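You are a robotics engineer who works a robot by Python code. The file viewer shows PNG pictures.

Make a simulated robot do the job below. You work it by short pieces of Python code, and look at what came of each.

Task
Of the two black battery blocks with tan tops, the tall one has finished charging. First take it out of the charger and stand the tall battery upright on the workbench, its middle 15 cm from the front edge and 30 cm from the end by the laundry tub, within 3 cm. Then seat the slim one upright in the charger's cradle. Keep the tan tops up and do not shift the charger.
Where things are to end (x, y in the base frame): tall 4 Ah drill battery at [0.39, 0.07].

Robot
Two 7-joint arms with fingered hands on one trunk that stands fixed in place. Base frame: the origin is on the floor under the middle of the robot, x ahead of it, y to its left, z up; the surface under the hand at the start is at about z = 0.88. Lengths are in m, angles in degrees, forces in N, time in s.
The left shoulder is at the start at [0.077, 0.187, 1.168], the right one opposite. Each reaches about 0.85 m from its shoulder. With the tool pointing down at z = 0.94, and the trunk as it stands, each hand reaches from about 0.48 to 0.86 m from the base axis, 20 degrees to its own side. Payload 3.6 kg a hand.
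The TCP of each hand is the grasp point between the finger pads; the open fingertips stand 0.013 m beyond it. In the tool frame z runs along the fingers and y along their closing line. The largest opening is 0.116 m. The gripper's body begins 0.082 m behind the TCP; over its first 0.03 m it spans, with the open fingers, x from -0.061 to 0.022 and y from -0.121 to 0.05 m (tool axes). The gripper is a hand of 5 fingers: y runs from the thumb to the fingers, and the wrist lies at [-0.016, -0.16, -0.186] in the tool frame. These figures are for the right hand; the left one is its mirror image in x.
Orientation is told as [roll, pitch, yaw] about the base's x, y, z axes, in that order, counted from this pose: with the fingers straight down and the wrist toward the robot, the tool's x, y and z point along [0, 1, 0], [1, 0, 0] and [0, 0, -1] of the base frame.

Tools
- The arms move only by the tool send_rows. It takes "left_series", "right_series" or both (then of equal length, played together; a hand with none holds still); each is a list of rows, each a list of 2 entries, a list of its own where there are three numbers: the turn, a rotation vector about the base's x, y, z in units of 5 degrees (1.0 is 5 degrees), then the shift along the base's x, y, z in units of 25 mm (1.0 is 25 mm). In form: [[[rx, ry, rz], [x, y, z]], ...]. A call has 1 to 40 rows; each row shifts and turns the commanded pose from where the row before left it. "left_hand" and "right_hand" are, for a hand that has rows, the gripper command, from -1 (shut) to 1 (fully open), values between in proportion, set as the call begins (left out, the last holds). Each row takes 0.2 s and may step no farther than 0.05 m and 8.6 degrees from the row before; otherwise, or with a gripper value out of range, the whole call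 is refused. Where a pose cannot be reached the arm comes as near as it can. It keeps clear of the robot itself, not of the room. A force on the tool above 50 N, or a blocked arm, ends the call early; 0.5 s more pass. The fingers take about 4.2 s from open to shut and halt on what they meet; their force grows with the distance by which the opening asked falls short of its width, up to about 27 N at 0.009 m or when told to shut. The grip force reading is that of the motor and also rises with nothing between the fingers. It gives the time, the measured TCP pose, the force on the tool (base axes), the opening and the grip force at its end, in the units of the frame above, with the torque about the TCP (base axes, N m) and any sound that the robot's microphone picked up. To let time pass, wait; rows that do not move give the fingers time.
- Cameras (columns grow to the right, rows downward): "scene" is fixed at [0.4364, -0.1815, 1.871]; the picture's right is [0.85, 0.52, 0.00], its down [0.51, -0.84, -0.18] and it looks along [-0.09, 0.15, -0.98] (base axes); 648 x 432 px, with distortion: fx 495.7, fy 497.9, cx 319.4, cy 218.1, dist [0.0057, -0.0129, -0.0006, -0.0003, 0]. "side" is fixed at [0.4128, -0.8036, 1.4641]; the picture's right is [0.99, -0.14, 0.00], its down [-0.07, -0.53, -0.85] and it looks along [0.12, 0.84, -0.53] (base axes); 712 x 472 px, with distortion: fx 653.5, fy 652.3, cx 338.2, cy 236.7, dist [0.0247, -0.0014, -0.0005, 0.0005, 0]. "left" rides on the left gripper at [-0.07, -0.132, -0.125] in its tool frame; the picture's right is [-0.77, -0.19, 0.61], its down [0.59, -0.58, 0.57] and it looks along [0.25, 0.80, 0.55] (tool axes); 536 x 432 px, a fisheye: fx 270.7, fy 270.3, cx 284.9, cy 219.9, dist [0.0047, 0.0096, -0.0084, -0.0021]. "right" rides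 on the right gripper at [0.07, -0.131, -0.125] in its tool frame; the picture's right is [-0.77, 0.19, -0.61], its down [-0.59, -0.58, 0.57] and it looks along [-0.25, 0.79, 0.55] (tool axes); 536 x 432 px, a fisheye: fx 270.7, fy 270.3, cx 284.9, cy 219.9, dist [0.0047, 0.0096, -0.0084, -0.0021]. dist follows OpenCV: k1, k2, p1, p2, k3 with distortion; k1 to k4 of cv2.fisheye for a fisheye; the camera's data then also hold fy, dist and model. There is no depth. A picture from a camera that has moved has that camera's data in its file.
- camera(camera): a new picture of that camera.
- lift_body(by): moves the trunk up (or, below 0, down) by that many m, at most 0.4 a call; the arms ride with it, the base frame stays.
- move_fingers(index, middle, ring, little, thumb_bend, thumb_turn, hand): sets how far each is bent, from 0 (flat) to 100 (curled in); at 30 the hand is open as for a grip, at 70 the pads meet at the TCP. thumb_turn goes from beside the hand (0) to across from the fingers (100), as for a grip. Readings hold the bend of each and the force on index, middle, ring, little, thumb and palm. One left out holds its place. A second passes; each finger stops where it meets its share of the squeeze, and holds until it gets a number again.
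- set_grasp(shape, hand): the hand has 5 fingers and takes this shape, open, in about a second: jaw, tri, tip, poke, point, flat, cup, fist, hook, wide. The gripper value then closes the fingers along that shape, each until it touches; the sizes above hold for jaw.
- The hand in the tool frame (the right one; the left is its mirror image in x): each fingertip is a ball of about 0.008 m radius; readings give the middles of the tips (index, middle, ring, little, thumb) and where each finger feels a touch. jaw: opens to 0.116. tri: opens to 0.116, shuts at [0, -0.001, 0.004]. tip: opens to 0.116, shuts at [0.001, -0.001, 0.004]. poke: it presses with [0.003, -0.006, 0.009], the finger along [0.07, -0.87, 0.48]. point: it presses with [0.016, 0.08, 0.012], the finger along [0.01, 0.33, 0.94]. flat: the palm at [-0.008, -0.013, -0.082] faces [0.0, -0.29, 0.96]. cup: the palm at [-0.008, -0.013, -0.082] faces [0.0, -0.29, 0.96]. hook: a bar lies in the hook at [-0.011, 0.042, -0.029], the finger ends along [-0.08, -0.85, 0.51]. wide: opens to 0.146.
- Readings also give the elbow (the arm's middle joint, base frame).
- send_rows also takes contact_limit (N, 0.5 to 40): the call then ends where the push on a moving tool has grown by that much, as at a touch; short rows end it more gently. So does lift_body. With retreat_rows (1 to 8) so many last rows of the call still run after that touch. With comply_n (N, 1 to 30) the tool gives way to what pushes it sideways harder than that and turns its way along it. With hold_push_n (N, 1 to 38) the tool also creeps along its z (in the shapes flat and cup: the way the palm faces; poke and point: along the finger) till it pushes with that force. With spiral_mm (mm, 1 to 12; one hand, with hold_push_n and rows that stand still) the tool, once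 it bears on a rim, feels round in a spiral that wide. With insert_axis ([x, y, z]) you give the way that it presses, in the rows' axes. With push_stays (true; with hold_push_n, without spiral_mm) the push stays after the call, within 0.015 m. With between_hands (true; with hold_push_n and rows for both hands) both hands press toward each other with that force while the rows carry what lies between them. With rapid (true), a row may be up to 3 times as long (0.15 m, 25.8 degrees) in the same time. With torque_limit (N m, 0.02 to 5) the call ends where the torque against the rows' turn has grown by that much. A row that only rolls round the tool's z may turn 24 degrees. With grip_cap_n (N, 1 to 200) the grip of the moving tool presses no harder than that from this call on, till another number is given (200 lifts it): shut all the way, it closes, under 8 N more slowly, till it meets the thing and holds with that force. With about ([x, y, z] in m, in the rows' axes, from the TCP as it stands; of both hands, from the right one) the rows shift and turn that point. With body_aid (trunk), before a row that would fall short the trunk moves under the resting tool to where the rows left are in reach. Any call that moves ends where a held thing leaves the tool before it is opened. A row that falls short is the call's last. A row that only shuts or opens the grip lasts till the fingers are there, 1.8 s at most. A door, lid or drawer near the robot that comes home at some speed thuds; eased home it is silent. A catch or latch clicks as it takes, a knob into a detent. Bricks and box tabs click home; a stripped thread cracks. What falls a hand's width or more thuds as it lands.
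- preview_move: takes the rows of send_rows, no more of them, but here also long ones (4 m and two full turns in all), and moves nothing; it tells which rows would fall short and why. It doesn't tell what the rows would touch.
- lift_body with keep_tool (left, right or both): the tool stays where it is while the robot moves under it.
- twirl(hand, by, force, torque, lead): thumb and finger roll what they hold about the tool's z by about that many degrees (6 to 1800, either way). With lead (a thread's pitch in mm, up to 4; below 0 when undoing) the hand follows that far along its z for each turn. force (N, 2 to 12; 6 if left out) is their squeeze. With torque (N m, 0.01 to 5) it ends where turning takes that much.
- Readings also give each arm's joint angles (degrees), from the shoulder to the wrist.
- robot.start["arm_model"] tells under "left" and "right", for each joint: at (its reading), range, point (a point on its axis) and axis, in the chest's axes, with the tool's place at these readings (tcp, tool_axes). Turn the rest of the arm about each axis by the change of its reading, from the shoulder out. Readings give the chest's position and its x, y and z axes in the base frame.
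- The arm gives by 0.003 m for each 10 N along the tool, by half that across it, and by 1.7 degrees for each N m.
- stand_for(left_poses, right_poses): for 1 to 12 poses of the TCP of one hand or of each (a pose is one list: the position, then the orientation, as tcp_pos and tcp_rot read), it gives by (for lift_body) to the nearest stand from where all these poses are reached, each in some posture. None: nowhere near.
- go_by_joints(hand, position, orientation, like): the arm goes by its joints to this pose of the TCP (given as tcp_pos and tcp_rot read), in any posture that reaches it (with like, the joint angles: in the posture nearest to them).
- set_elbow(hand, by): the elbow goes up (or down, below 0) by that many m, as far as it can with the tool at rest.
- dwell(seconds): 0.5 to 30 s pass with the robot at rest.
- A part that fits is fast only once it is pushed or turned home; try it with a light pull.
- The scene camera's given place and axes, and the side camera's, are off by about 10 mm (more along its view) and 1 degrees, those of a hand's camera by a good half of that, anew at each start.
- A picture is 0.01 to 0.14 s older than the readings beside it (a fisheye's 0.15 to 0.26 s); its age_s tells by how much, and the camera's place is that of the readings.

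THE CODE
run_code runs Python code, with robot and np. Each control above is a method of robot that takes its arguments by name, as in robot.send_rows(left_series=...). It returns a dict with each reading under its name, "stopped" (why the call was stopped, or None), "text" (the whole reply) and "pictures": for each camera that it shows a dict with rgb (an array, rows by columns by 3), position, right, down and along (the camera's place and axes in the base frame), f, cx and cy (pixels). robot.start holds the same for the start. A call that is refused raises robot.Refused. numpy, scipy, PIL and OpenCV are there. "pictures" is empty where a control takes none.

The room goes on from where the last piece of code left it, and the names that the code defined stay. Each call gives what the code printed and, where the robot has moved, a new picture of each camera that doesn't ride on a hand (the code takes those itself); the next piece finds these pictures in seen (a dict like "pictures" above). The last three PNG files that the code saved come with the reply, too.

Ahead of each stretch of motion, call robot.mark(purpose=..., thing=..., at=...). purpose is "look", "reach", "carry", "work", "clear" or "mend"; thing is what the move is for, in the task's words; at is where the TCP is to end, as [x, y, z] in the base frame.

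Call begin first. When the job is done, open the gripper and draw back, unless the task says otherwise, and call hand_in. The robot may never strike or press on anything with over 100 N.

Request:
begin()

```text
The code runs in /workdir/runs/start0.
time_s: 0.0
left_tcp_pos: [0.5665, 0.0904, 1.1764]
left_tcp_rot: [0.0, 0.1, 0.0]
left_wrist_force: [0.0, 0.0, -1.0]
left_moment: [0.01, -0.01, -0.06]
left_grip_width: 0.1159
left_grasp_force: 0.0
left_shape: jaw
left_bend: [30.0, 30.0, 30.0, 30.0, 30.0, 98.0]
left_finger forces: [0.0, 0.1, 0.0, 0.0, 0.1, 0.1]
left_fingertips: [[-0.0093, 0.0659, 0.0047], [0.0108, 0.0662, 0.0058], [0.0276, 0.0661, -0.0003], [0.0444, 0.0664, -0.0209], [-0.0002, -0.0668, 0.0039]]
left_joint angles: [82.6, 42.7, -23.9, 110.0, 47.4, -115.2, 53.3]
left_elbow: [0.3643, 0.3089, 1.1601]
right_tcp_pos: [0.4887, -0.3418, 1.1993]
right_tcp_rot: [0.1, 0.0, 0.1]
right_wrist_force: [0.3, 0.9, 1.5]
right_moment: [0.01, -0.02, 0.0]
right_grip_width: 0.1158
right_grasp_force: 0.0
right_shape: jaw
right_bend: [30.0, 30.0, 30.0, 30.0, 30.0, 98.0]
right_finger forces: [0.1, 0.1, 0.0, 0.0, 0.0, 0.1]
right_fingertips: [[0.0085, 0.0654, 0.0046], [-0.0102, 0.0663, 0.0046], [-0.0278, 0.0658, 0.0], [-0.044, 0.0662, -0.0201], [0.0004, -0.0673, 0.0049]]
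right_joint angles: [36.6, 100.7, 8.7, 112.0, 89.6, -79.1, 33.6]
right_elbow: [0.118, -0.4917, 1.2376]
trunk travel left (down, up): [-0.349, 0.414]
chest position: [0.0366, -0.0011, 1.1552]
chest axes: [[0.9931, 0.0004, -0.1169], [-0.0004, 1.0, 0.0002], [0.1169, -0.0002, 0.9931]]
at 0 s; pictures: scene, side
```

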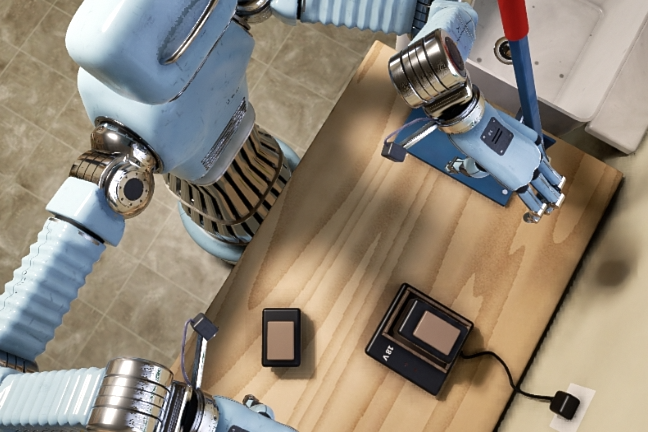

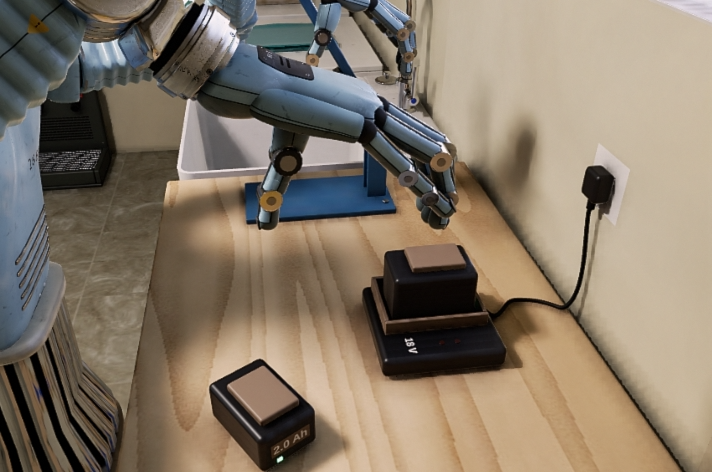

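```python
import numpy as np, cv2
from PIL import Image
print(robot.start.keys())
P=robot.start['pictures']
for k,v in P.items():
    print(k,{a:(b if a!='rgb' else b.shape) for a,b in v.items()})
print(robot.start['arm_model'])
def save(im,name,s=2,box=None):
    if box: im=im[box[1]:box[3],box[0]:box[2]]
    Image.fromarray(im).resize((int(im.shape[1]*s),int(im.shape[0]*s)),Image.BICUBIC).save(name)
save(P['scene']['rgb'],'scene.png',2.5)
L=robot.camera(camera='left');R=robot.camera(camera='right')
save(L['pictures']['left']['rgb'],'l.png',2)
save(R['pictures']['right']['rgb'],'r.png',2)
print({a:b for a,b in R['pictures']['right'].items() if a!='rgb'})
```

```text
dict_keys(['stopped', 'text', 'time_s', 'left_tcp_pos', 'left_tcp_rot', 'left_wrist_force', 'left_moment', 'left_grip_width', 'left_grasp_force', 'left_shape', 'left_bend', 'left_finger forces', 'left_fingertips', 'left_joint angles', 'left_elbow', 'right_tcp_pos', 'right_tcp_rot', 'right_wrist_force', 'right_moment', 'right_grip_width', 'right_grasp_force', 'right_shape', 'right_bend', 'right_finger forces', 'right_fingertips', 'right_joint angles', 'right_elbow', 'trunk travel left (down, up)', 'chest position', 'chest axes', 'pictures', 'arm_model'])
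scene {'position': array([ 0.4364, -0.1815,  1.871 ]), 'right': array([0.8545, 0.5194, 0.    ]), 'down': array([ 0.5111, -0.8408, -0.1785]), 'along': array([-0.0927,  0.1526, -0.9839]), 'f': 495.7, 'cx': 319.4, 'cy': 218.1, 'fy': 497.9, 'dist': array([ 0.0057, -0.0129, -0.0006, -0.0003,  0.    ]), 'model': 'radial', 'age_s': 0.115, 'rgb': (432, 648, 3)}
right {'position': array([ 0.3564, -0.2723,  1.3243]), 'right': array([ 0.1882, -0.7695,  0.6103]), 'down': array([-0.5759, -0.5898, -0.5661]), 'along': array([ 0.7955, -0.245 , -0.5541]), 'f': 270.7, 'cx': 284.9, 'cy': 219.9, 'fy': 270.3, 'dist': array([ 0.0047,  0.0096, -0.0084, -0.0021]), 'model': 'fisheye', 'age_s': 0.226, 'rgb': (432, 536, 3)}
left {'position': array([0.437 , 0.0203, 1.3034]), 'right': array([-0.1861, -0.7692, -0.6113]), 'down': array([-0.5796,  0.5884, -0.5639]), 'along': array([ 0.7934,  0.2494, -0.5553]), 'f': 270.7, 'cx': 284.9, 'cy': 219.9, 'fy': 270.3, 'dist': array([ 0.0047,  0.0096, -0.0084, -0.0021]), 'model': 'fisheye', 'age_s': 0.202, 'rgb': (432, 536, 3)}
side {'position': array([ 0.4128, -0.8036,  1.4641]), 'right': array([ 0.9906, -0.1365,  0.    ]), 'down': array([-0.0729, -0.5292, -0.8453]), 'along': array([ 0.1154,  0.8374, -0.5342]), 'f': 653.5, 'cx': 338.2, 'cy': 236.7, 'fy': 652.3, 'dist': array([ 0.0247, -0.0014, -0.0005,  0.0005,  0.    ]), 'model': 'radial', 'age_s': 0.125, 'rgb': (472, 712, 3)}
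{'left': {'at': [82.59, 42.72, -23.86, 110.03, 47.44, -115.17, 53.32], 'range': [[-66.0, 170.0], [-23.0, 147.0], [-147.0, 147.0], [2.0, 144.0], [-164.0, 164.0], [-115.0, 115.0], [-172.0, 172.0]], 'point': [[0.0196, 0.1248, 0.0001], [0.0395, 0.1877, 0.0168], [0.1233, 0.2294, 0.0183], [0.3272, 0.3091, 0.0434], [0.3515, 0.2483, 0.1145], [0.345, 0.1062, 0.2491], [0.3898, 0.1062, 0.2173]], 'axis': [[0.0001, -0.9554, -0.2953], [0.1287, -0.2929, 0.9475], [-0.8948, -0.4461, -0.0164], [0.3389, -0.655, -0.6754], [0.0335, 0.7258, -0.6871], [-0.4633, -0.5979, -0.6541], [-0.8157, -0.0007, 0.5785]], 'slides': [False, False, False, False, False, False, False], 'tcp': [0.5256, 0.0901, 0.0826], 'tool_axes': [[-0.001, 1.0, -0.0001], [0.9933, 0.001, 0.1159], [0.1159, 0.0, -0.9933]]}, 'right': {'at': [36.62, 100.67, 8.75, 111.95, 89.62, -79.06, 33.61], 'range': [[-66.0, 170.0], [-23.0, 147.0], [-147.0, 147.0], [2.0, 144.0], [-164.0, 164.0], [-115.0, 115.0], [-172.0, 172.0]], 'point': [[0.0196, -0.1243, 0.0001], [0.0316, -0.1912, 0.0039], [0.0379, -0.2826, 0.0233], [0.0732, -0.4901, 0.0884], [0.1404, -0.4642, 0.1528], [0.2632, -0.3576, 0.262], [0.3081, -0.3575, 0.2302]], 'axis': [[-0.0001, -0.9553, 0.2957], [-0.8025, -0.1764, -0.57], [0.0677, -0.9761, 0.2067], [-0.708, 0.099, 0.6993], [0.6267, 0.5445, 0.5574], [0.3209, -0.8322, 0.4521], [0.8161, 0.0008, -0.5779]], 'slides': [False, False, False, False, False, False, False], 'tcp': [0.4439, -0.3412, 0.0956], 'tool_axes': [[-0.0013, 1.0, -0.0005], [0.9932, 0.0013, 0.1167], [0.1167, -0.0003, -0.9932]]}}
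{'position': array([ 0.3564, -0.2723,  1.3243]), 'right': array([ 0.1882, -0.7695,  0.6103]), 'down': array([-0.5759, -0.5898, -0.5661]), 'along': array([ 0.7955, -0.245 , -0.5541]), 'f': 270.7, 'cx': 284.9, 'cy': 219.9, 'fy': 270.3, 'dist': array([ 0.0047,  0.0096, -0.0084, -0.0021]), 'model': 'fisheye', 'age_s': 0.226}
at 0 s; pictures: scene.png, l.png, r.png
```

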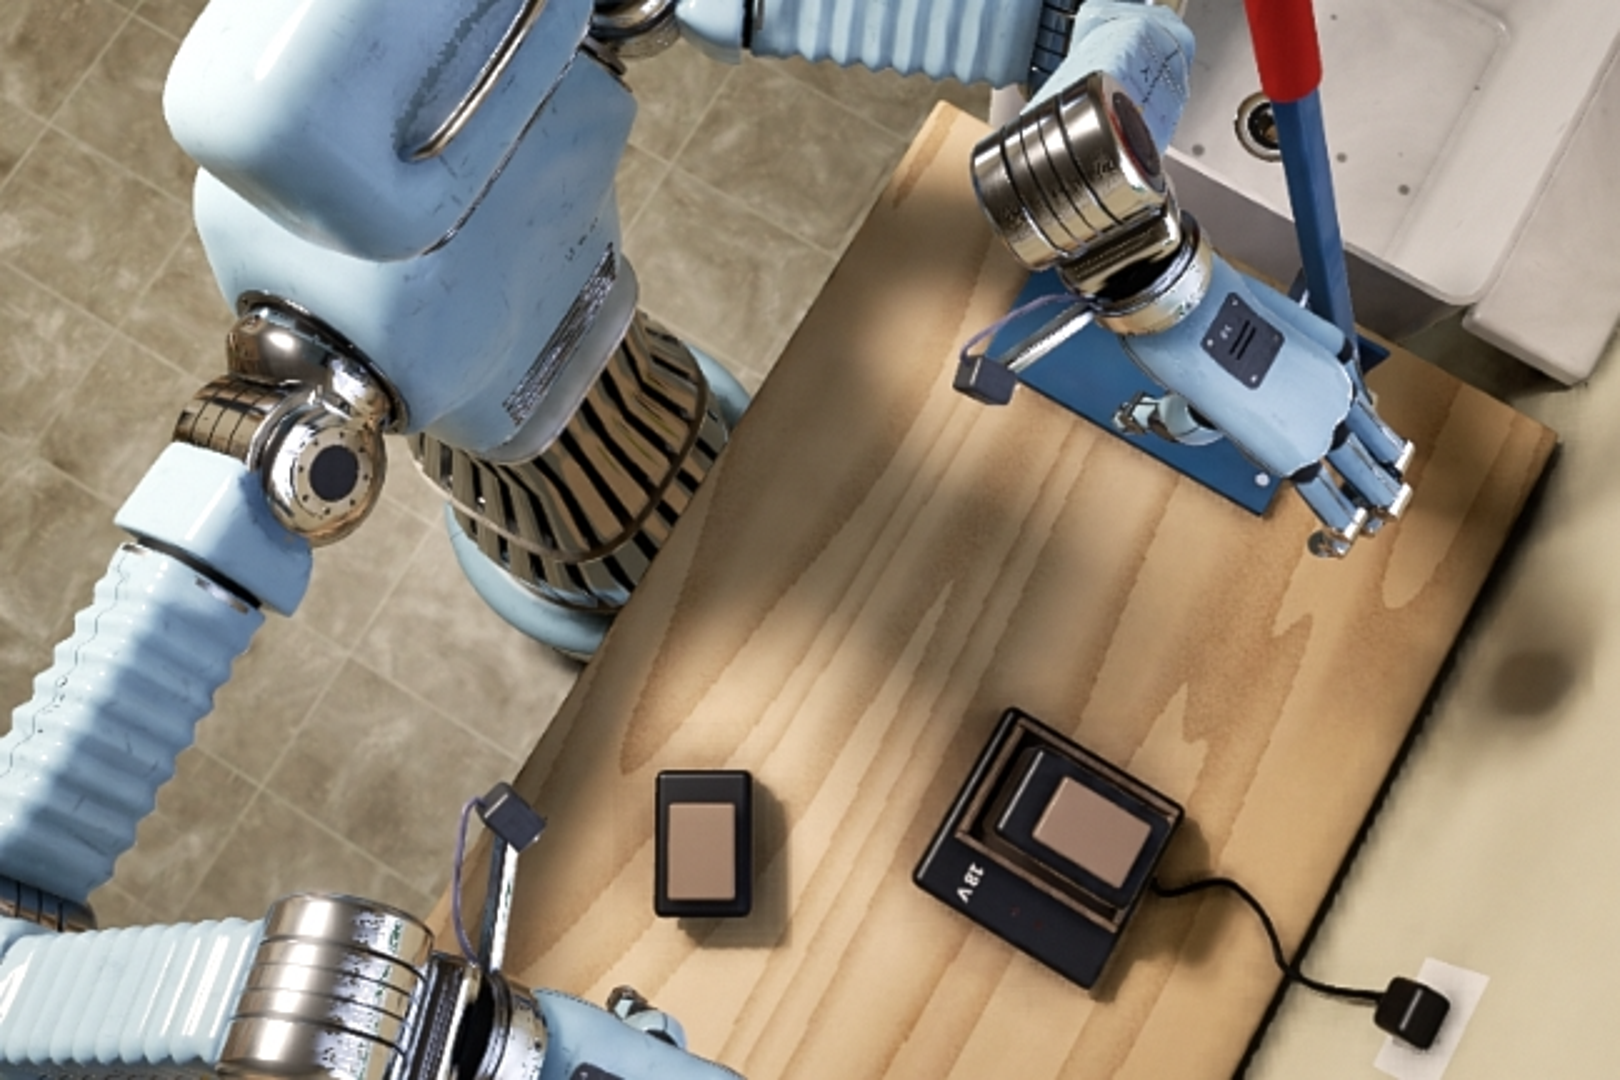

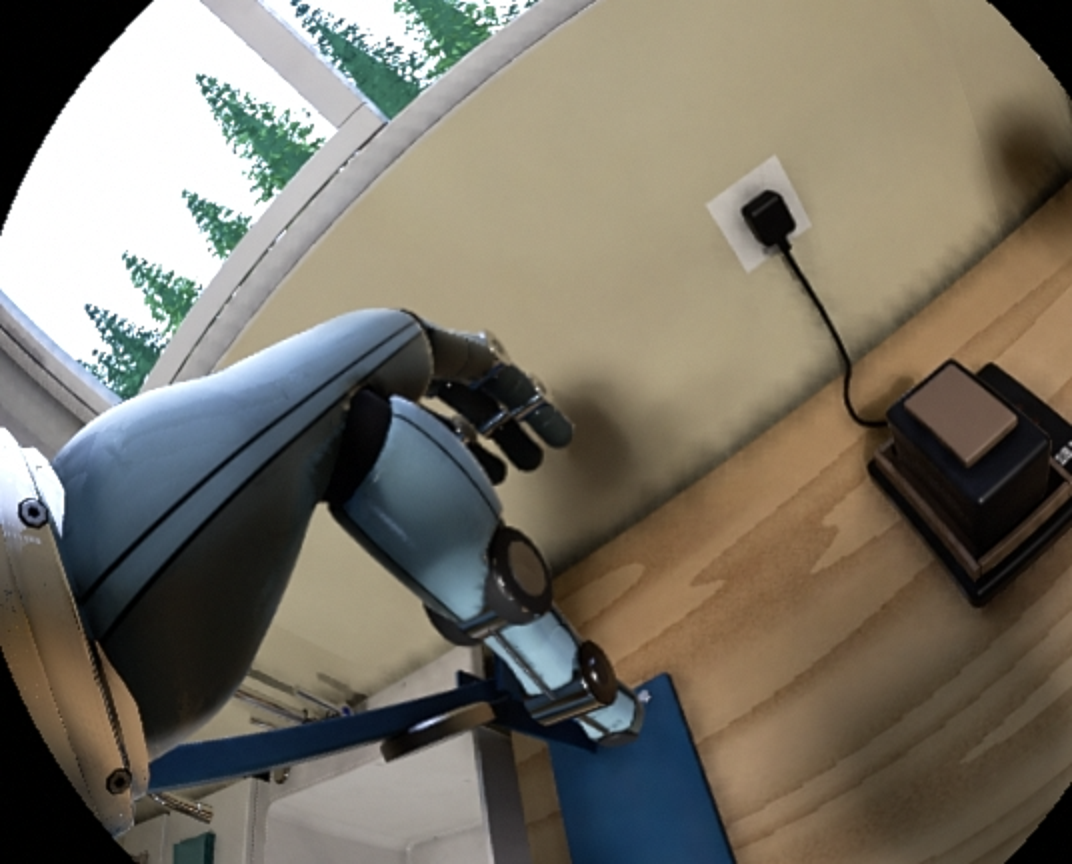

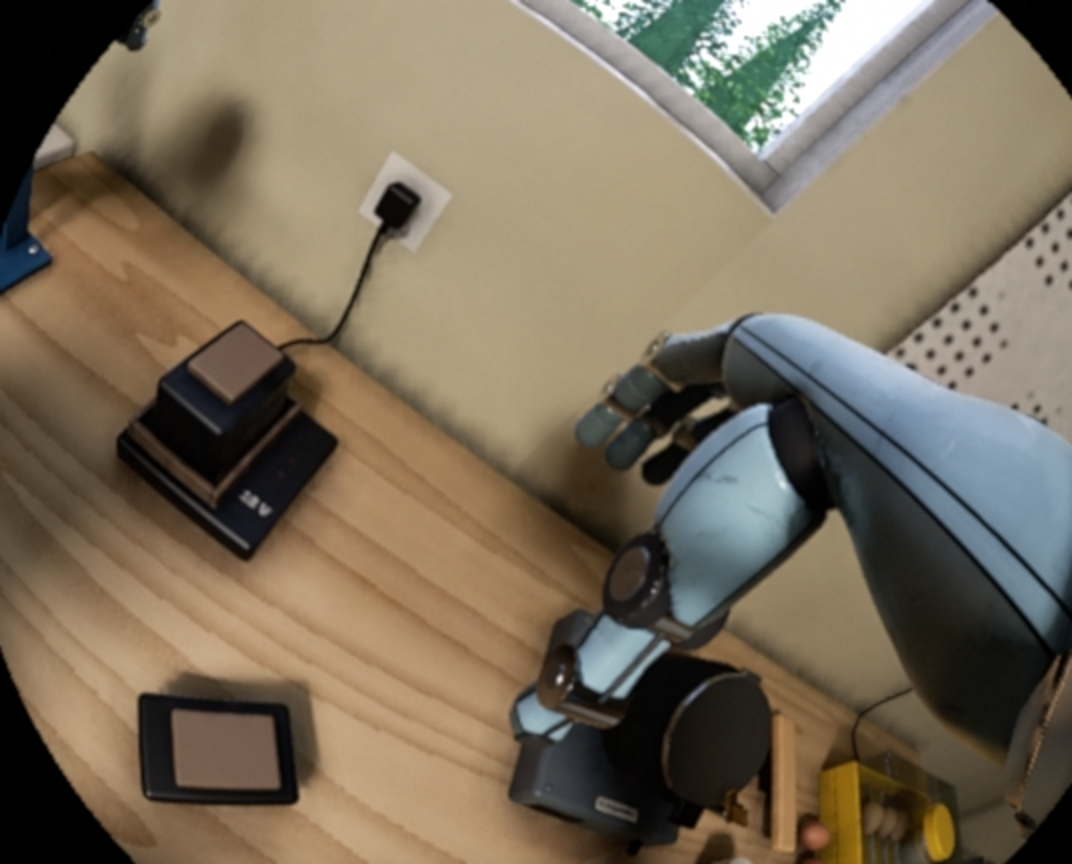

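```python
C0=dict(P); C0['left']=L['pictures']['left']; C0['right']=R['pictures']['right']
def crop(cam,box,name,s=8,gamma=0.7,marks=None,step=10):
    im=cam['rgb'][box[1]:box[3],box[0]:box[2]].astype(float)/255
    im=(im**gamma*255).astype(np.uint8)
    im=cv2.resize(im,None,fx=s,fy=s,interpolation=cv2.INTER_CUBIC)
    im=np.ascontiguousarray(im)
    for u in range((box[0]//step+1)*step,box[2],step):
        x=int((u-box[0]+.5)*s); cv2.line(im,(x,0),(x,8),(0,255,0),1); cv2.putText(im,str(u),(x-12,20),0,0.38,(0,255,0),1)
    for v in range((box[1]//step+1)*step,box[3],step):
        y=int((v-box[1]+.5)*s); cv2.line(im,(0,y),(8,y),(0,255,0),1); cv2.putText(im,str(v),(10,y+4),0,0.38,(0,255,0),1)
    if marks is not None:
        for poly,col in marks:
            pts=((np.array(poly)-box[:2]+.5)*s).round().astype(np.int32)
            if len(pts)==1: cv2.circle(im,tuple(pts[0]),3,col,1)
            else: cv2.polylines(im,[pts],False,col,1,cv2.LINE_AA)
    Image.fromarray(im).save(name)
crop(C0['scene'],(355,275,485,405),'a.png')
crop(C0['side'],(350,230,515,385),'b.png',s=7)
crop(C0['right'],(50,150,180,290),'c.png')
```

```text
at 0 s; pictures: a.png, b.png, c.png
```

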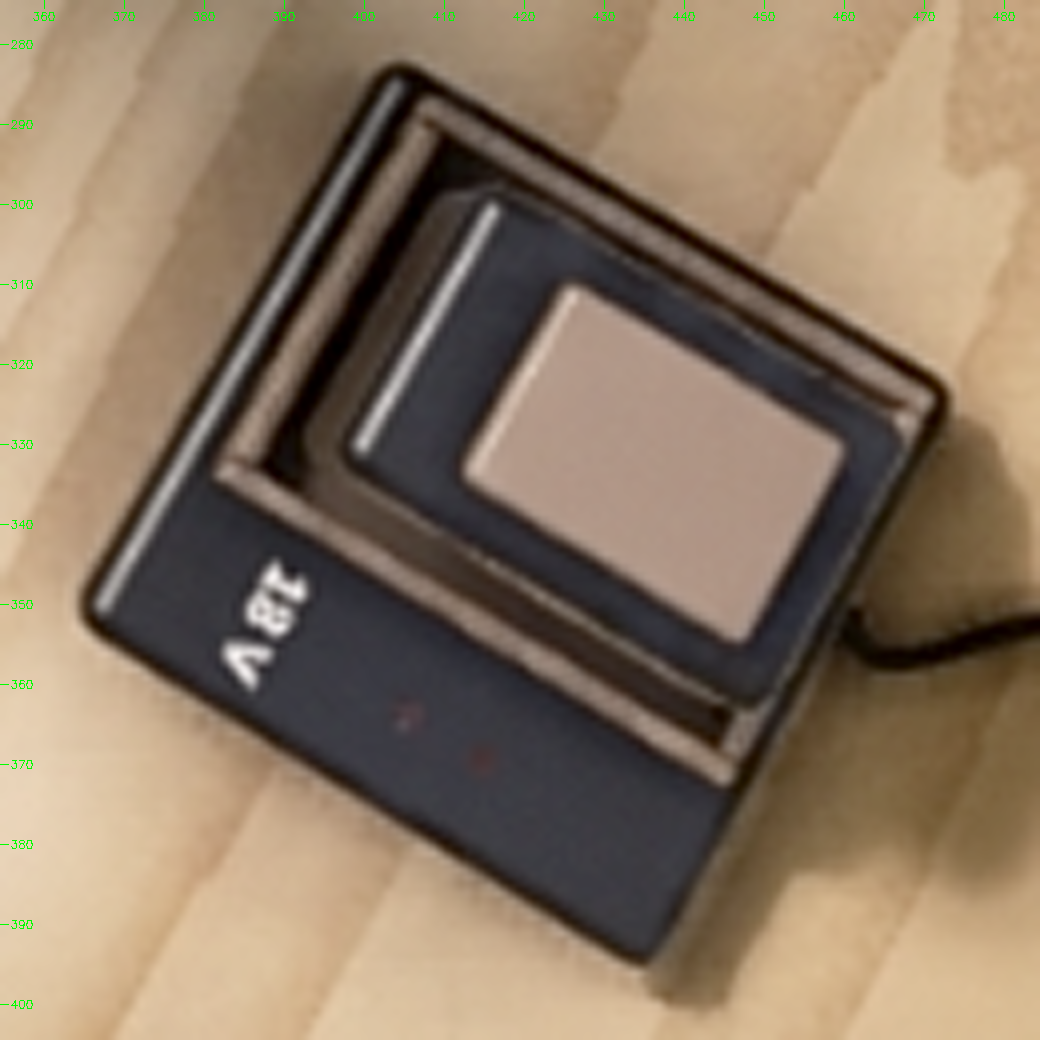

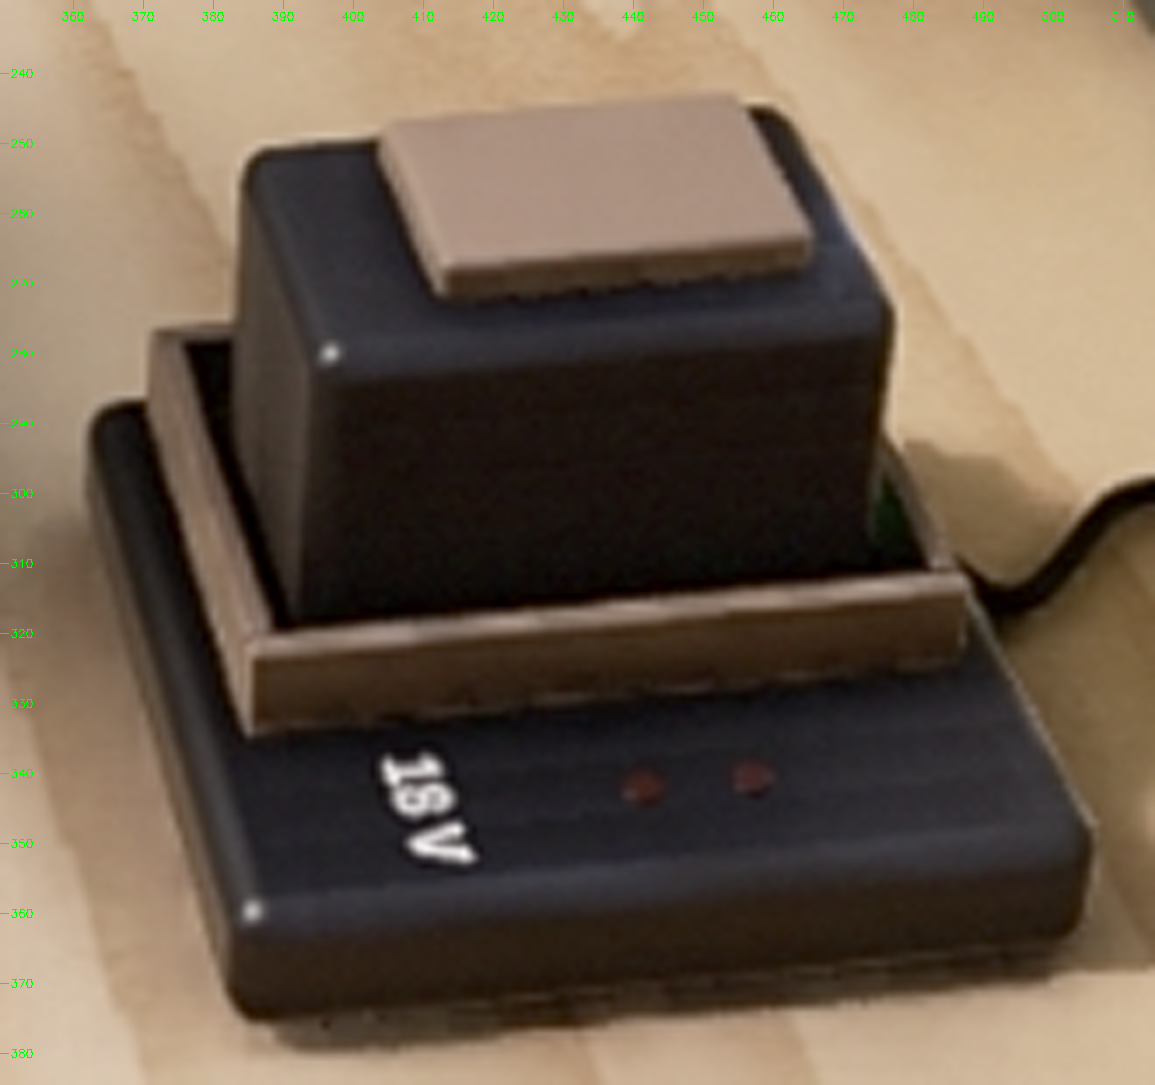

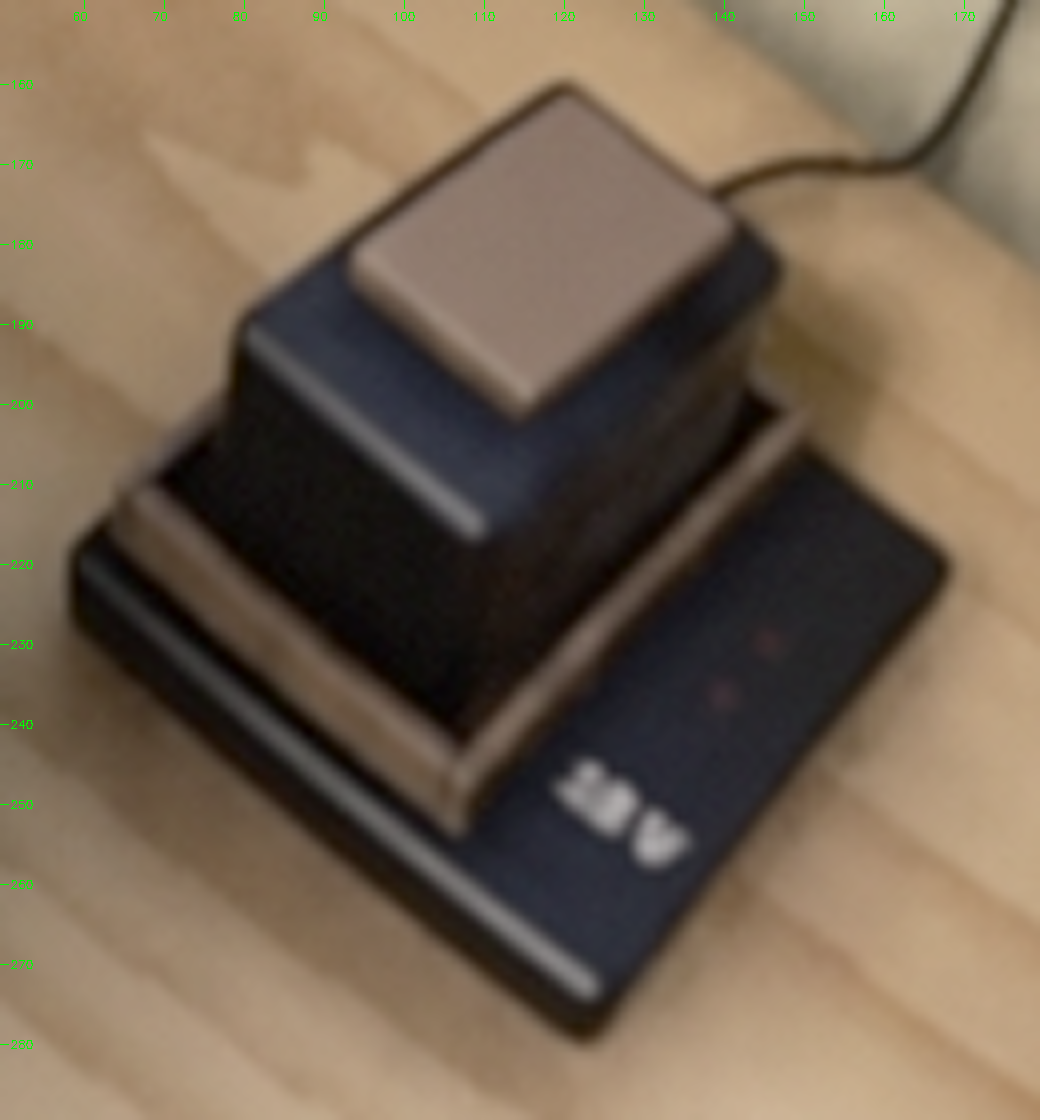

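```python
crop(C0['scene'],(245,295,325,385),'a.png',s=10)
crop(C0['side'],(195,345,330,472),'b.png',s=8)
crop(C0['right'],(55,330,165,415),'c.png',s=9)
```

```text
at 0 s; pictures: a.png, b.png, c.png
```

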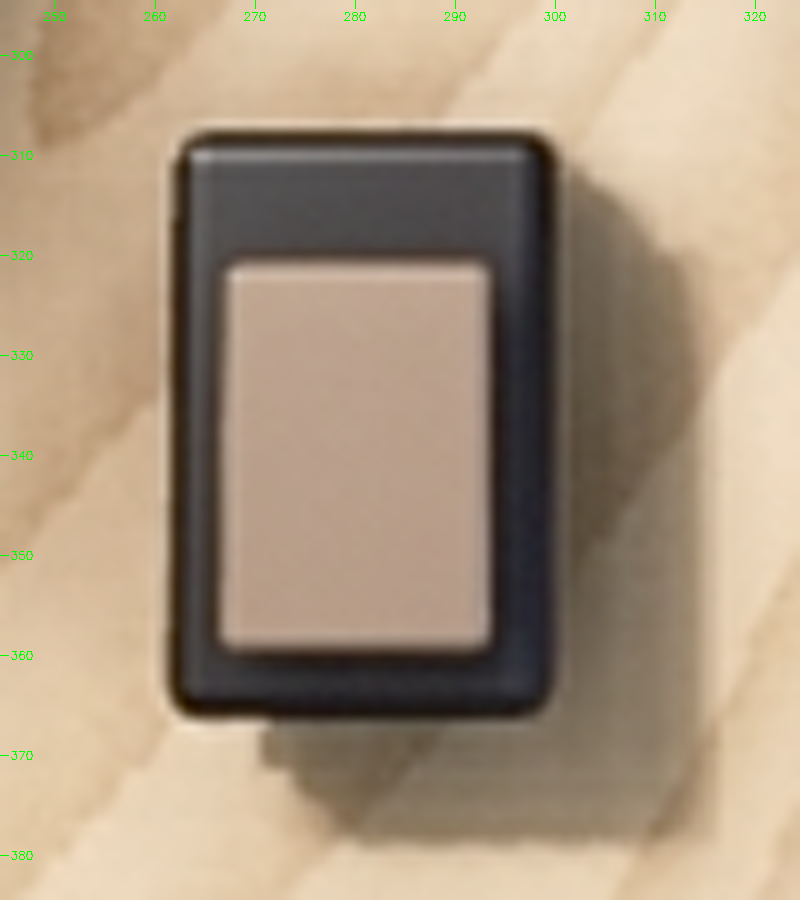

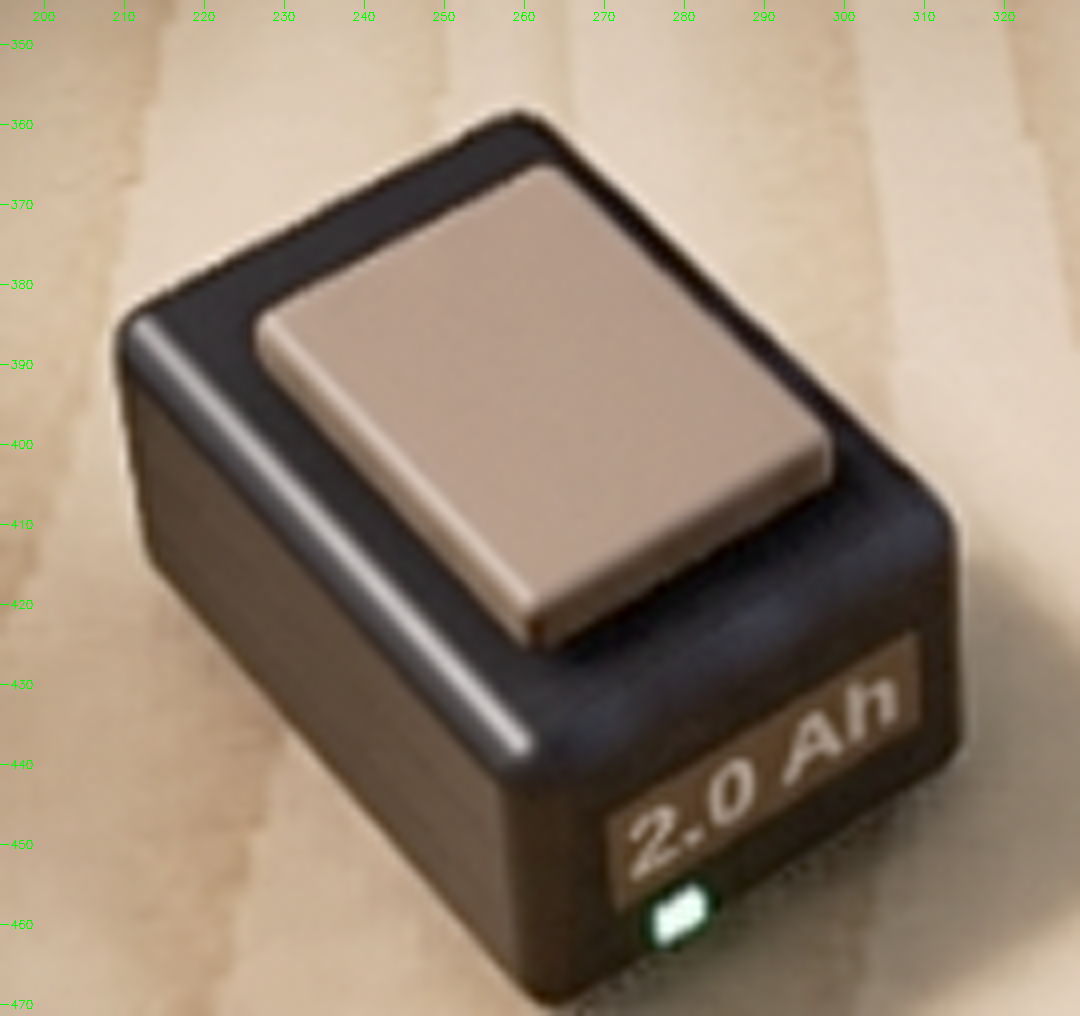

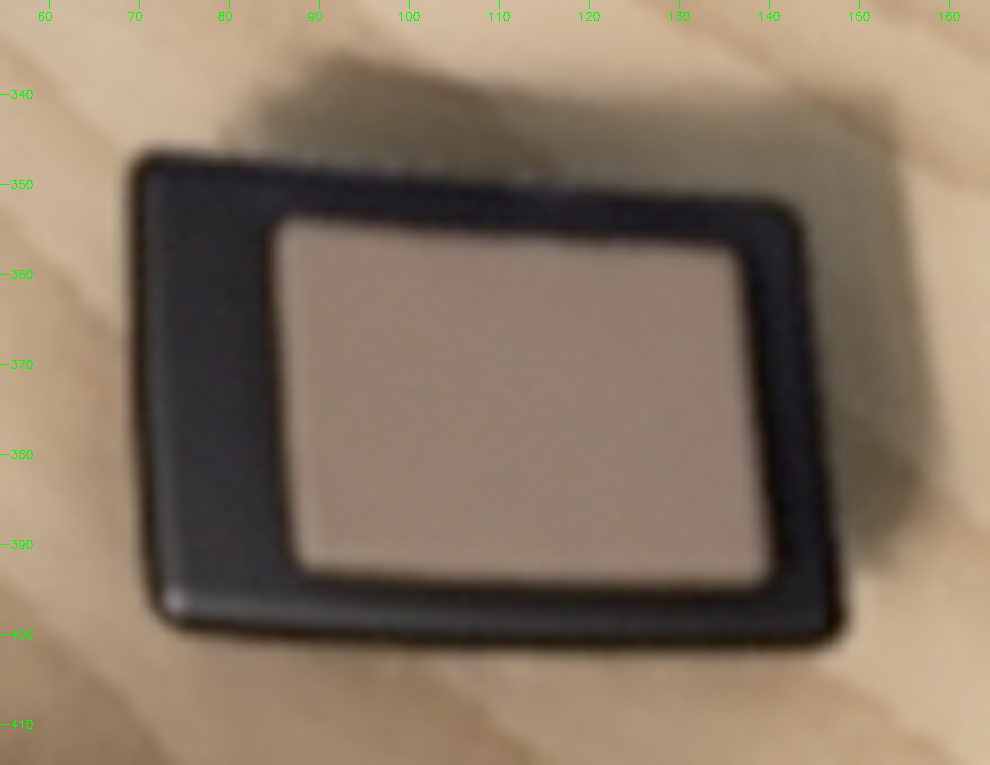

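```python
from scipy.spatial.transform import Rotation as Rot
R0=np.array([[0,1,0],[1,0,0],[0,0,-1]],float).T
def Rtool(rpy): return Rot.from_euler('xyz',rpy,degrees=True).as_matrix()@R0
def camR(c): 
    M=np.array([c['right'],c['down'],c['along']]); U,S,Vt=np.linalg.svd(M); return U@Vt
def proj(c,X,d=None):
    X=np.atleast_2d(X).astype(float); M=camR(c); p=np.array(c['position'],float)
    Y=(X-p)@M.T
    if d is not None: Y=(Y-d[3:])@Rot.from_rotvec(d[:3]).as_matrix().T
    k=c['dist']
    if c['model']=='fisheye':
        r=np.hypot(Y[:,0],Y[:,1]); th=np.arctan2(r,Y[:,2]); td=th*(1+k[0]*th**2+k[1]*th**4+k[2]*th**6+k[3]*th**8)
        x=Y[:,0]/r*td;y=Y[:,1]/r*td
    else:
        a=Y[:,0]/Y[:,2];b=Y[:,1]/Y[:,2];r2=a*a+b*b;f=1+k[0]*r2+k[1]*r2**2+k[4]*r2**3
        x=a*f+2*k[2]*a*b+k[3]*(r2+2*a*a);y=b*f+k[2]*(r2+2*b*b)+2*k[3]*a*b
    return np.c_[x*c['f']+c['cx'],y*c['fy']+c['cy']]
def ray(c,uv,d=None):
    K=np.array([[c['f'],0,c['cx']],[0,c['fy'],c['cy']],[0,0,1]])
    p=np.array(uv,float).reshape(1,1,2)
    n=(cv2.fisheye.undistortPoints(p,K,np.array(c['dist'])) if c['model']=='fisheye' else cv2.undistortPoints(p,K,np.array(c['dist']))).ravel()
    v=np.array([n[0],n[1],1.]);v/=np.linalg.norm(v);o=np.zeros(3)
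    if d is not None: v=Rot.from_rotvec(d[:3]).as_matrix().T@v;o=d[3:]
    M=camR(c);return np.array(c['position'])+M.T@o,M.T@v
def atz(c,uv,z,d=None):
    o,v=ray(c,uv,d);return o+v*(z-o[2])/v[2]
def tips(r,h): return np.array(r[h+'_tcp_pos'])+np.array(r[h+'_fingertips'])@Rtool(r[h+'_tcp_rot']).T
S=robot.start
crop(C0['left'],(420,170,536,310),'a.png',s=8)
T=np.r_[tips(S,'left'),tips(S,'right')]
crop(C0['side'],(240,0,480,245),'b.png',s=5,marks=[([p],(255,0,0)) for p in proj(C0['side'],T)],step=20)
crop(C0['scene'],(430,130,580,240),'c.png',s=7,marks=[([p],(255,0,0)) for p in proj(C0['scene'],T)])
print(proj(C0['side'],T),proj(C0['scene'],T))
```

```text
[[406.93125679  68.75449497]
 [403.953096    65.0969043 ]
 [401.57663176  57.36224125]
 [400.05310549  39.81470123]
 [312.49077274  70.1623501 ]
 [427.59559487 199.54396764]
 [434.39725269 210.41529791]
 [440.01550635 216.41922999]
 [448.4803358  204.38174321]
 [271.1719875  215.61921657]] [[531.57041413 221.01948522]
 [537.77622865 209.45619981]
 [544.86883626 198.71626302]
 [557.09007847 185.54152746]
 [453.30753265 168.86118788]
 [336.4505062  461.24612465]
 [329.49285609 475.18835164]
 [321.98801166 489.13327749]
 [315.4065427  507.70412436]
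 [245.35672417 409.95028604]]
at 0 s; pictures: a.png, b.png, c.png
```

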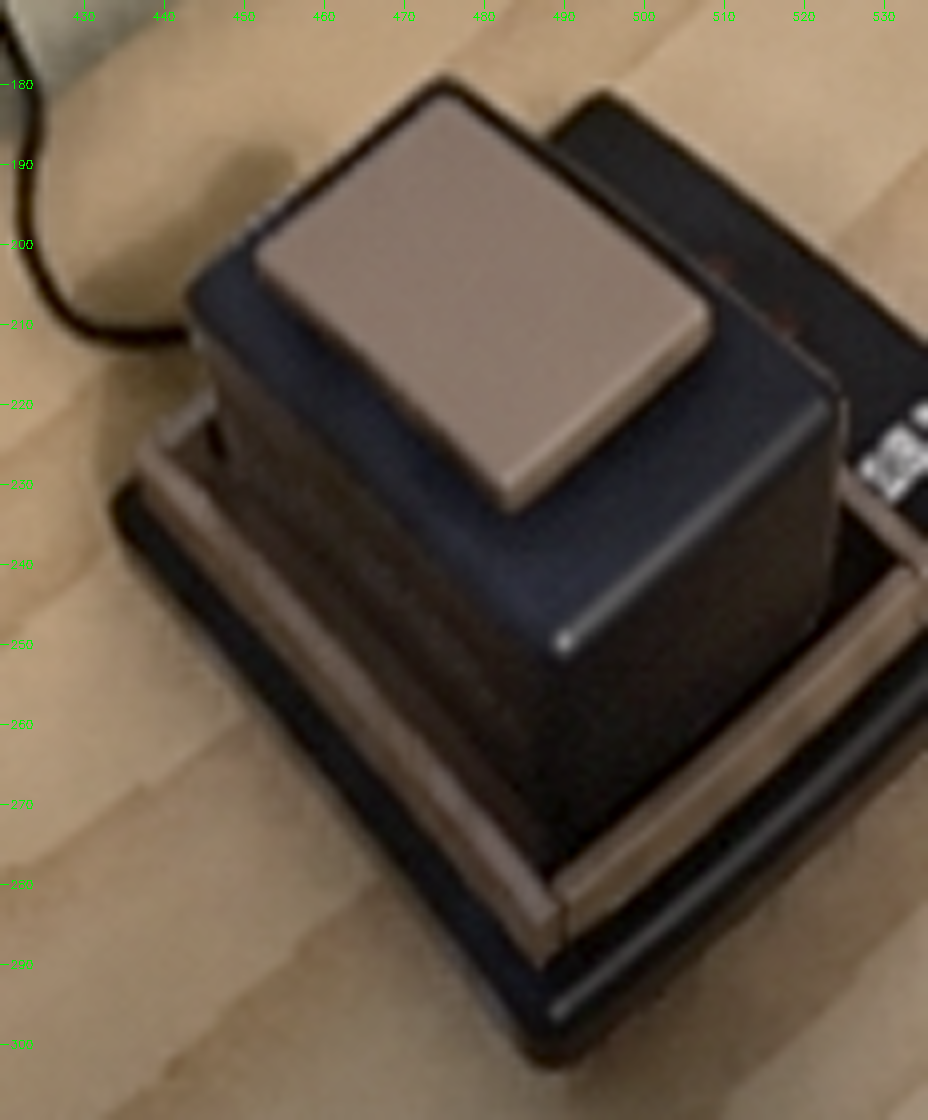

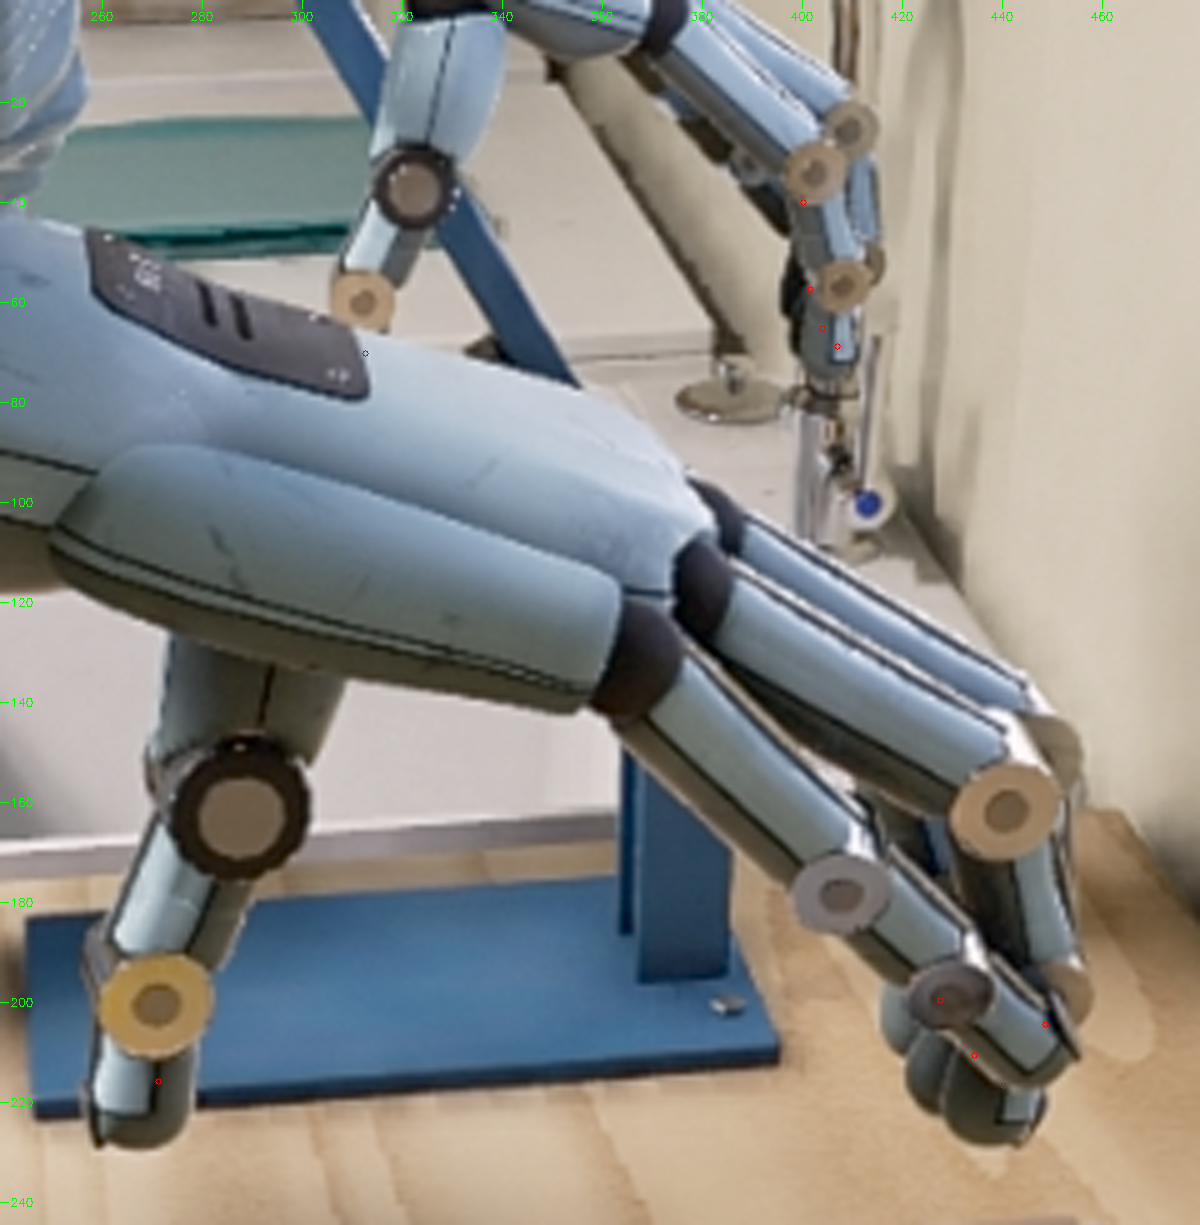

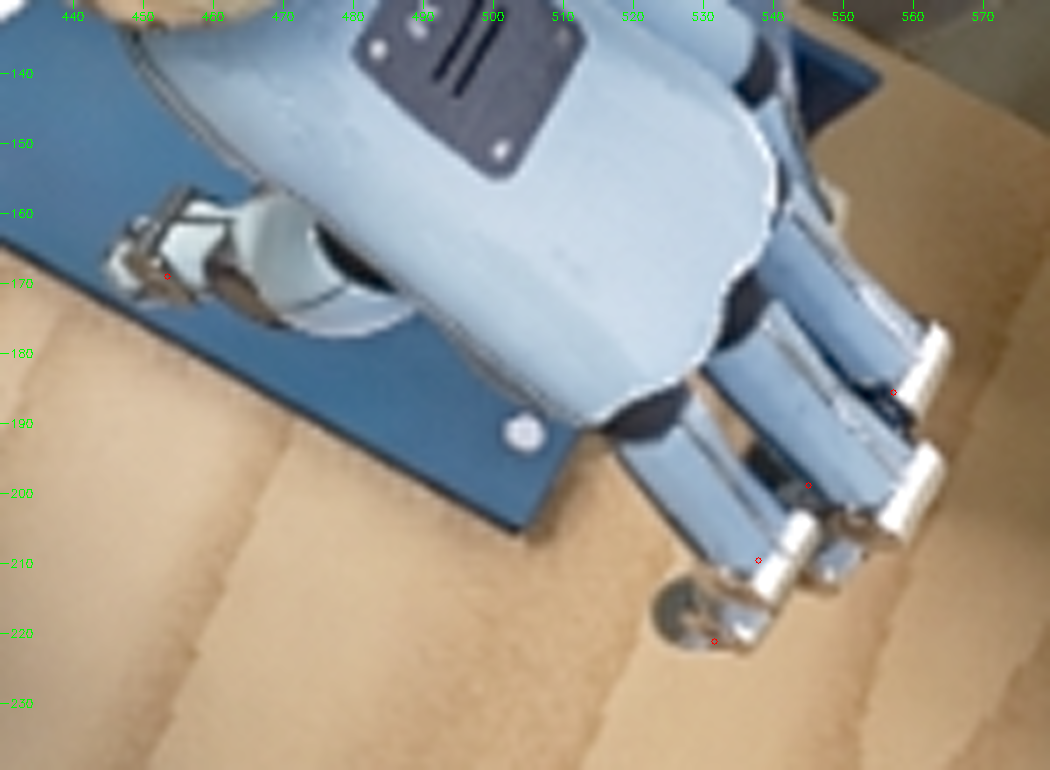

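```python
from scipy.optimize import least_squares
def px(box,s,p): return np.array(box)+np.array(p)/s-.5
obs=[]
def add(cam,box,s,d,sig=0.6,pics=None):
    for k,p in d.items(): obs.append((cam,(pics or C0)[cam],k,px(box,s,p),sig))
add('scene',(355,275),8,dict(t1=(570,278),t2=(849,443),t3=(743,648),t4=(461,478),r1=(424,92),r2=(940,397),r3=(732,789),r4=(213,474),l1=(406,716),l2=(483,761)))
add('side',(350,230),7,dict(t1=(381,122),t2=(735,92),t3=(811,236),t4=(443,272),r1=(153,331),r3=(966,580),r4=(250,655),l1=(643,787),l2=(752,778)))
add('right',(50,150),8,dict(t1=(347,258),t2=(567,88),t3=(742,222),t4=(524,405),r1=(118,493),r4=(462,785),r3=(808,412),l1=(724,694),l2=(767,643)))
add('left',(420,170),8,dict(t2=(253,258),t3=(445,94),t4=(713,309),t1=(509,494),r2=(135,450),r1=(545,925),l1=(783,322),l2=(718,270)))
add('scene',(245,295),10,dict(sA=(223,260),sB=(491,260),sC=(491,650),sD=(218,650)))
add('side',(195,345),8,dict(sA=(253,320),sB=(546,160),sC=(833,437),sD=(533,615)))
add('right',(55,330),9,dict(sA=(296,573),sB=(273,215),sC=(741,247),sD=(774,586)))
add('scene',(430,130),7,dict(bolt=(524,433),pc=(520,532)));add('side',(240,0),5,dict(bolt=(727,1003),pc=(779,1043)))
add('left',(0,0),2,dict(bolt=(644,695),pc=(667,673)),1);add('right',(0,0),2,dict(bolt=(33,250),pc=(52,259)),1)
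add('side',(240,0),5,dict(F9=(143,1098),F7=(992,1095),F0=(828,350)),1.2)
add('scene',(430,130),7,dict(F0=(688,613)),1)
add('right',(0,0),2,dict(F5=(594,428),F6=(622,452),F7=(659,468)),1.5)
add('left',(0,0),2,dict(F0=(556,430),F1=(526,455)),1.5)
fixed={f'F{i}':T[i] for i in range(10)}
cams=['scene','side','left','right']
def tri(lst,D=None):
    A=np.zeros((3,3));b=np.zeros(3)
    for cn,c,uv in lst:
        o,v=ray(c,uv,None if D is None else D[cn]);Q=np.eye(3)-np.outer(v,v);A+=Q;b+=Q@o
    return np.linalg.solve(A,b)
def BA(extra=None):
    names=sorted({o[2] for o in obs}-set(fixed))
    X0=np.array([tri([(o[0],o[1],o[3]) for o in obs if o[2]==n]) for n in names])
    def un(x): return {c:x[6*i:6*i+6] for i,c in enumerate(cams)},{**fixed,**dict(zip(names,x[24:].reshape(-1,3)))}
    def f(x):
        D,X=un(x);r=[]
        for cn,c,k,uv,s in obs: r+=list((proj(c,X[k],D[cn])[0]-uv)/s)
        for c in cams:
            k=1 if c in('scene','side') else .55
            r+=list(D[c][:3]/np.radians(.7*k))+list(D[c][3:]/(np.array([.007,.007,.012])*k))
        for g in (['t1','t2','t3','t4'],['r1','r2','r3','r4'],['sA','sB','sC','sD'],['l1','l2']):
            z=np.array([X[n][2] for n in g]);r+=list((z-z.mean())/.0005)
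        if extra: r+=extra(D,X)
        return np.array(r)
    s=least_squares(f,np.r_[np.zeros(24),X0.ravel()],loss='soft_l1',x_scale=.01)
    D,X=un(s.x);cov=np.linalg.inv(s.jac.T@s.jac);sd=np.sqrt(np.diag(cov))[24:].reshape(-1,3)
    for n,e in zip(names,sd): print(n,X[n].round(4),e.round(4))
    for c in cams: print(c,np.degrees(D[c][:3]).round(2),D[c][3:].round(4))
    print([(o[0],o[2],(proj(o[1],X[o[2]],D[o[0]])[0]-o[3]).round(1)) for o in obs if np.linalg.norm(proj(o[1],X[o[2]],D[o[0]])[0]-o[3])>1.2])
    return D,X
D,X=BA()
np.set_printoptions(precision=4,suppress=True)
for uv in [(941,99),(1559,437),(430,915),(600,650),(1235,1075)]: print(uv,atz(C0['scene'],px((0,0),2.5,uv),.88,D['scene']))
print(tri([('scene',C0['scene'],px((0,0),2.5,(941,99))),('side',C0['side'],(166,181))],D))
```

```text
bolt [0.6397 0.2077 0.8923] [0.0022 0.0032 0.004 ]
l1 [ 0.6306 -0.1954  0.9086] [0.0016 0.0013 0.0021]
l2 [ 0.6507 -0.1951  0.9084] [0.0017 0.0013 0.0021]
pc [0.6529 0.1822 0.8886] [0.0022 0.003  0.0039]
r1 [ 0.562  -0.0692  0.9269] [0.0015 0.0014 0.002 ]
r2 [ 0.6982 -0.0674  0.9269] [0.0021 0.0016 0.0021]
r3 [ 0.6982 -0.1683  0.927 ] [0.0018 0.0015 0.0021]
r4 [ 0.5621 -0.1701  0.927 ] [0.0015 0.0013 0.002 ]
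sA [ 0.3629 -0.2623  0.9383] [0.0015 0.0015 0.0021]
sB [ 0.4055 -0.2357  0.9382] [0.0015 0.0014 0.0021]
sC [ 0.4424 -0.296   0.9384] [0.0016 0.0014 0.002 ]
sD [ 0.3996 -0.3221  0.9385] [0.0015 0.0014 0.002 ]
t1 [ 0.6001 -0.0947  0.9905] [0.0013 0.0012 0.0016]
t2 [ 0.6698 -0.0937  0.9905] [0.0014 0.0012 0.0017]
t3 [ 0.6703 -0.1437  0.9907] [0.0015 0.0012 0.0016]
t4 [ 0.6005 -0.144   0.9905] [0.0013 0.0012 0.0016]
scene [ 0.07  0.49 -0.23] [ 0.0033  0.0034 -0.0211]
side [-0.01  0.01 -0.16] [ 0.0023 -0.0023  0.0013]
left [-0.07 -0.02  0.34] [ 0.0033  0.0019 -0.0005]
right [0.32 0.25 0.01] [-0.0042 -0.      0.0007]
[('scene', 'r1', array([0.7, 1.5])), ('scene', 'r3', array([-0.2, -1.4])), ('right', 'F6', array([ 1.3, -0.7]))]
(941, 99) [0.2408 0.3725 0.88  ]
(1559, 437) [0.8379 0.3727 0.88  ]
(430, 915) [ 0.2432 -0.4369  0.88  ]
(600, 650) [ 0.2452 -0.1923  0.88  ]
(1235, 1075) [ 0.8398 -0.2137  0.88  ]
[0.2384 0.3759 0.8738]
at 0 s; pictures: none, as the robot has not moved
```

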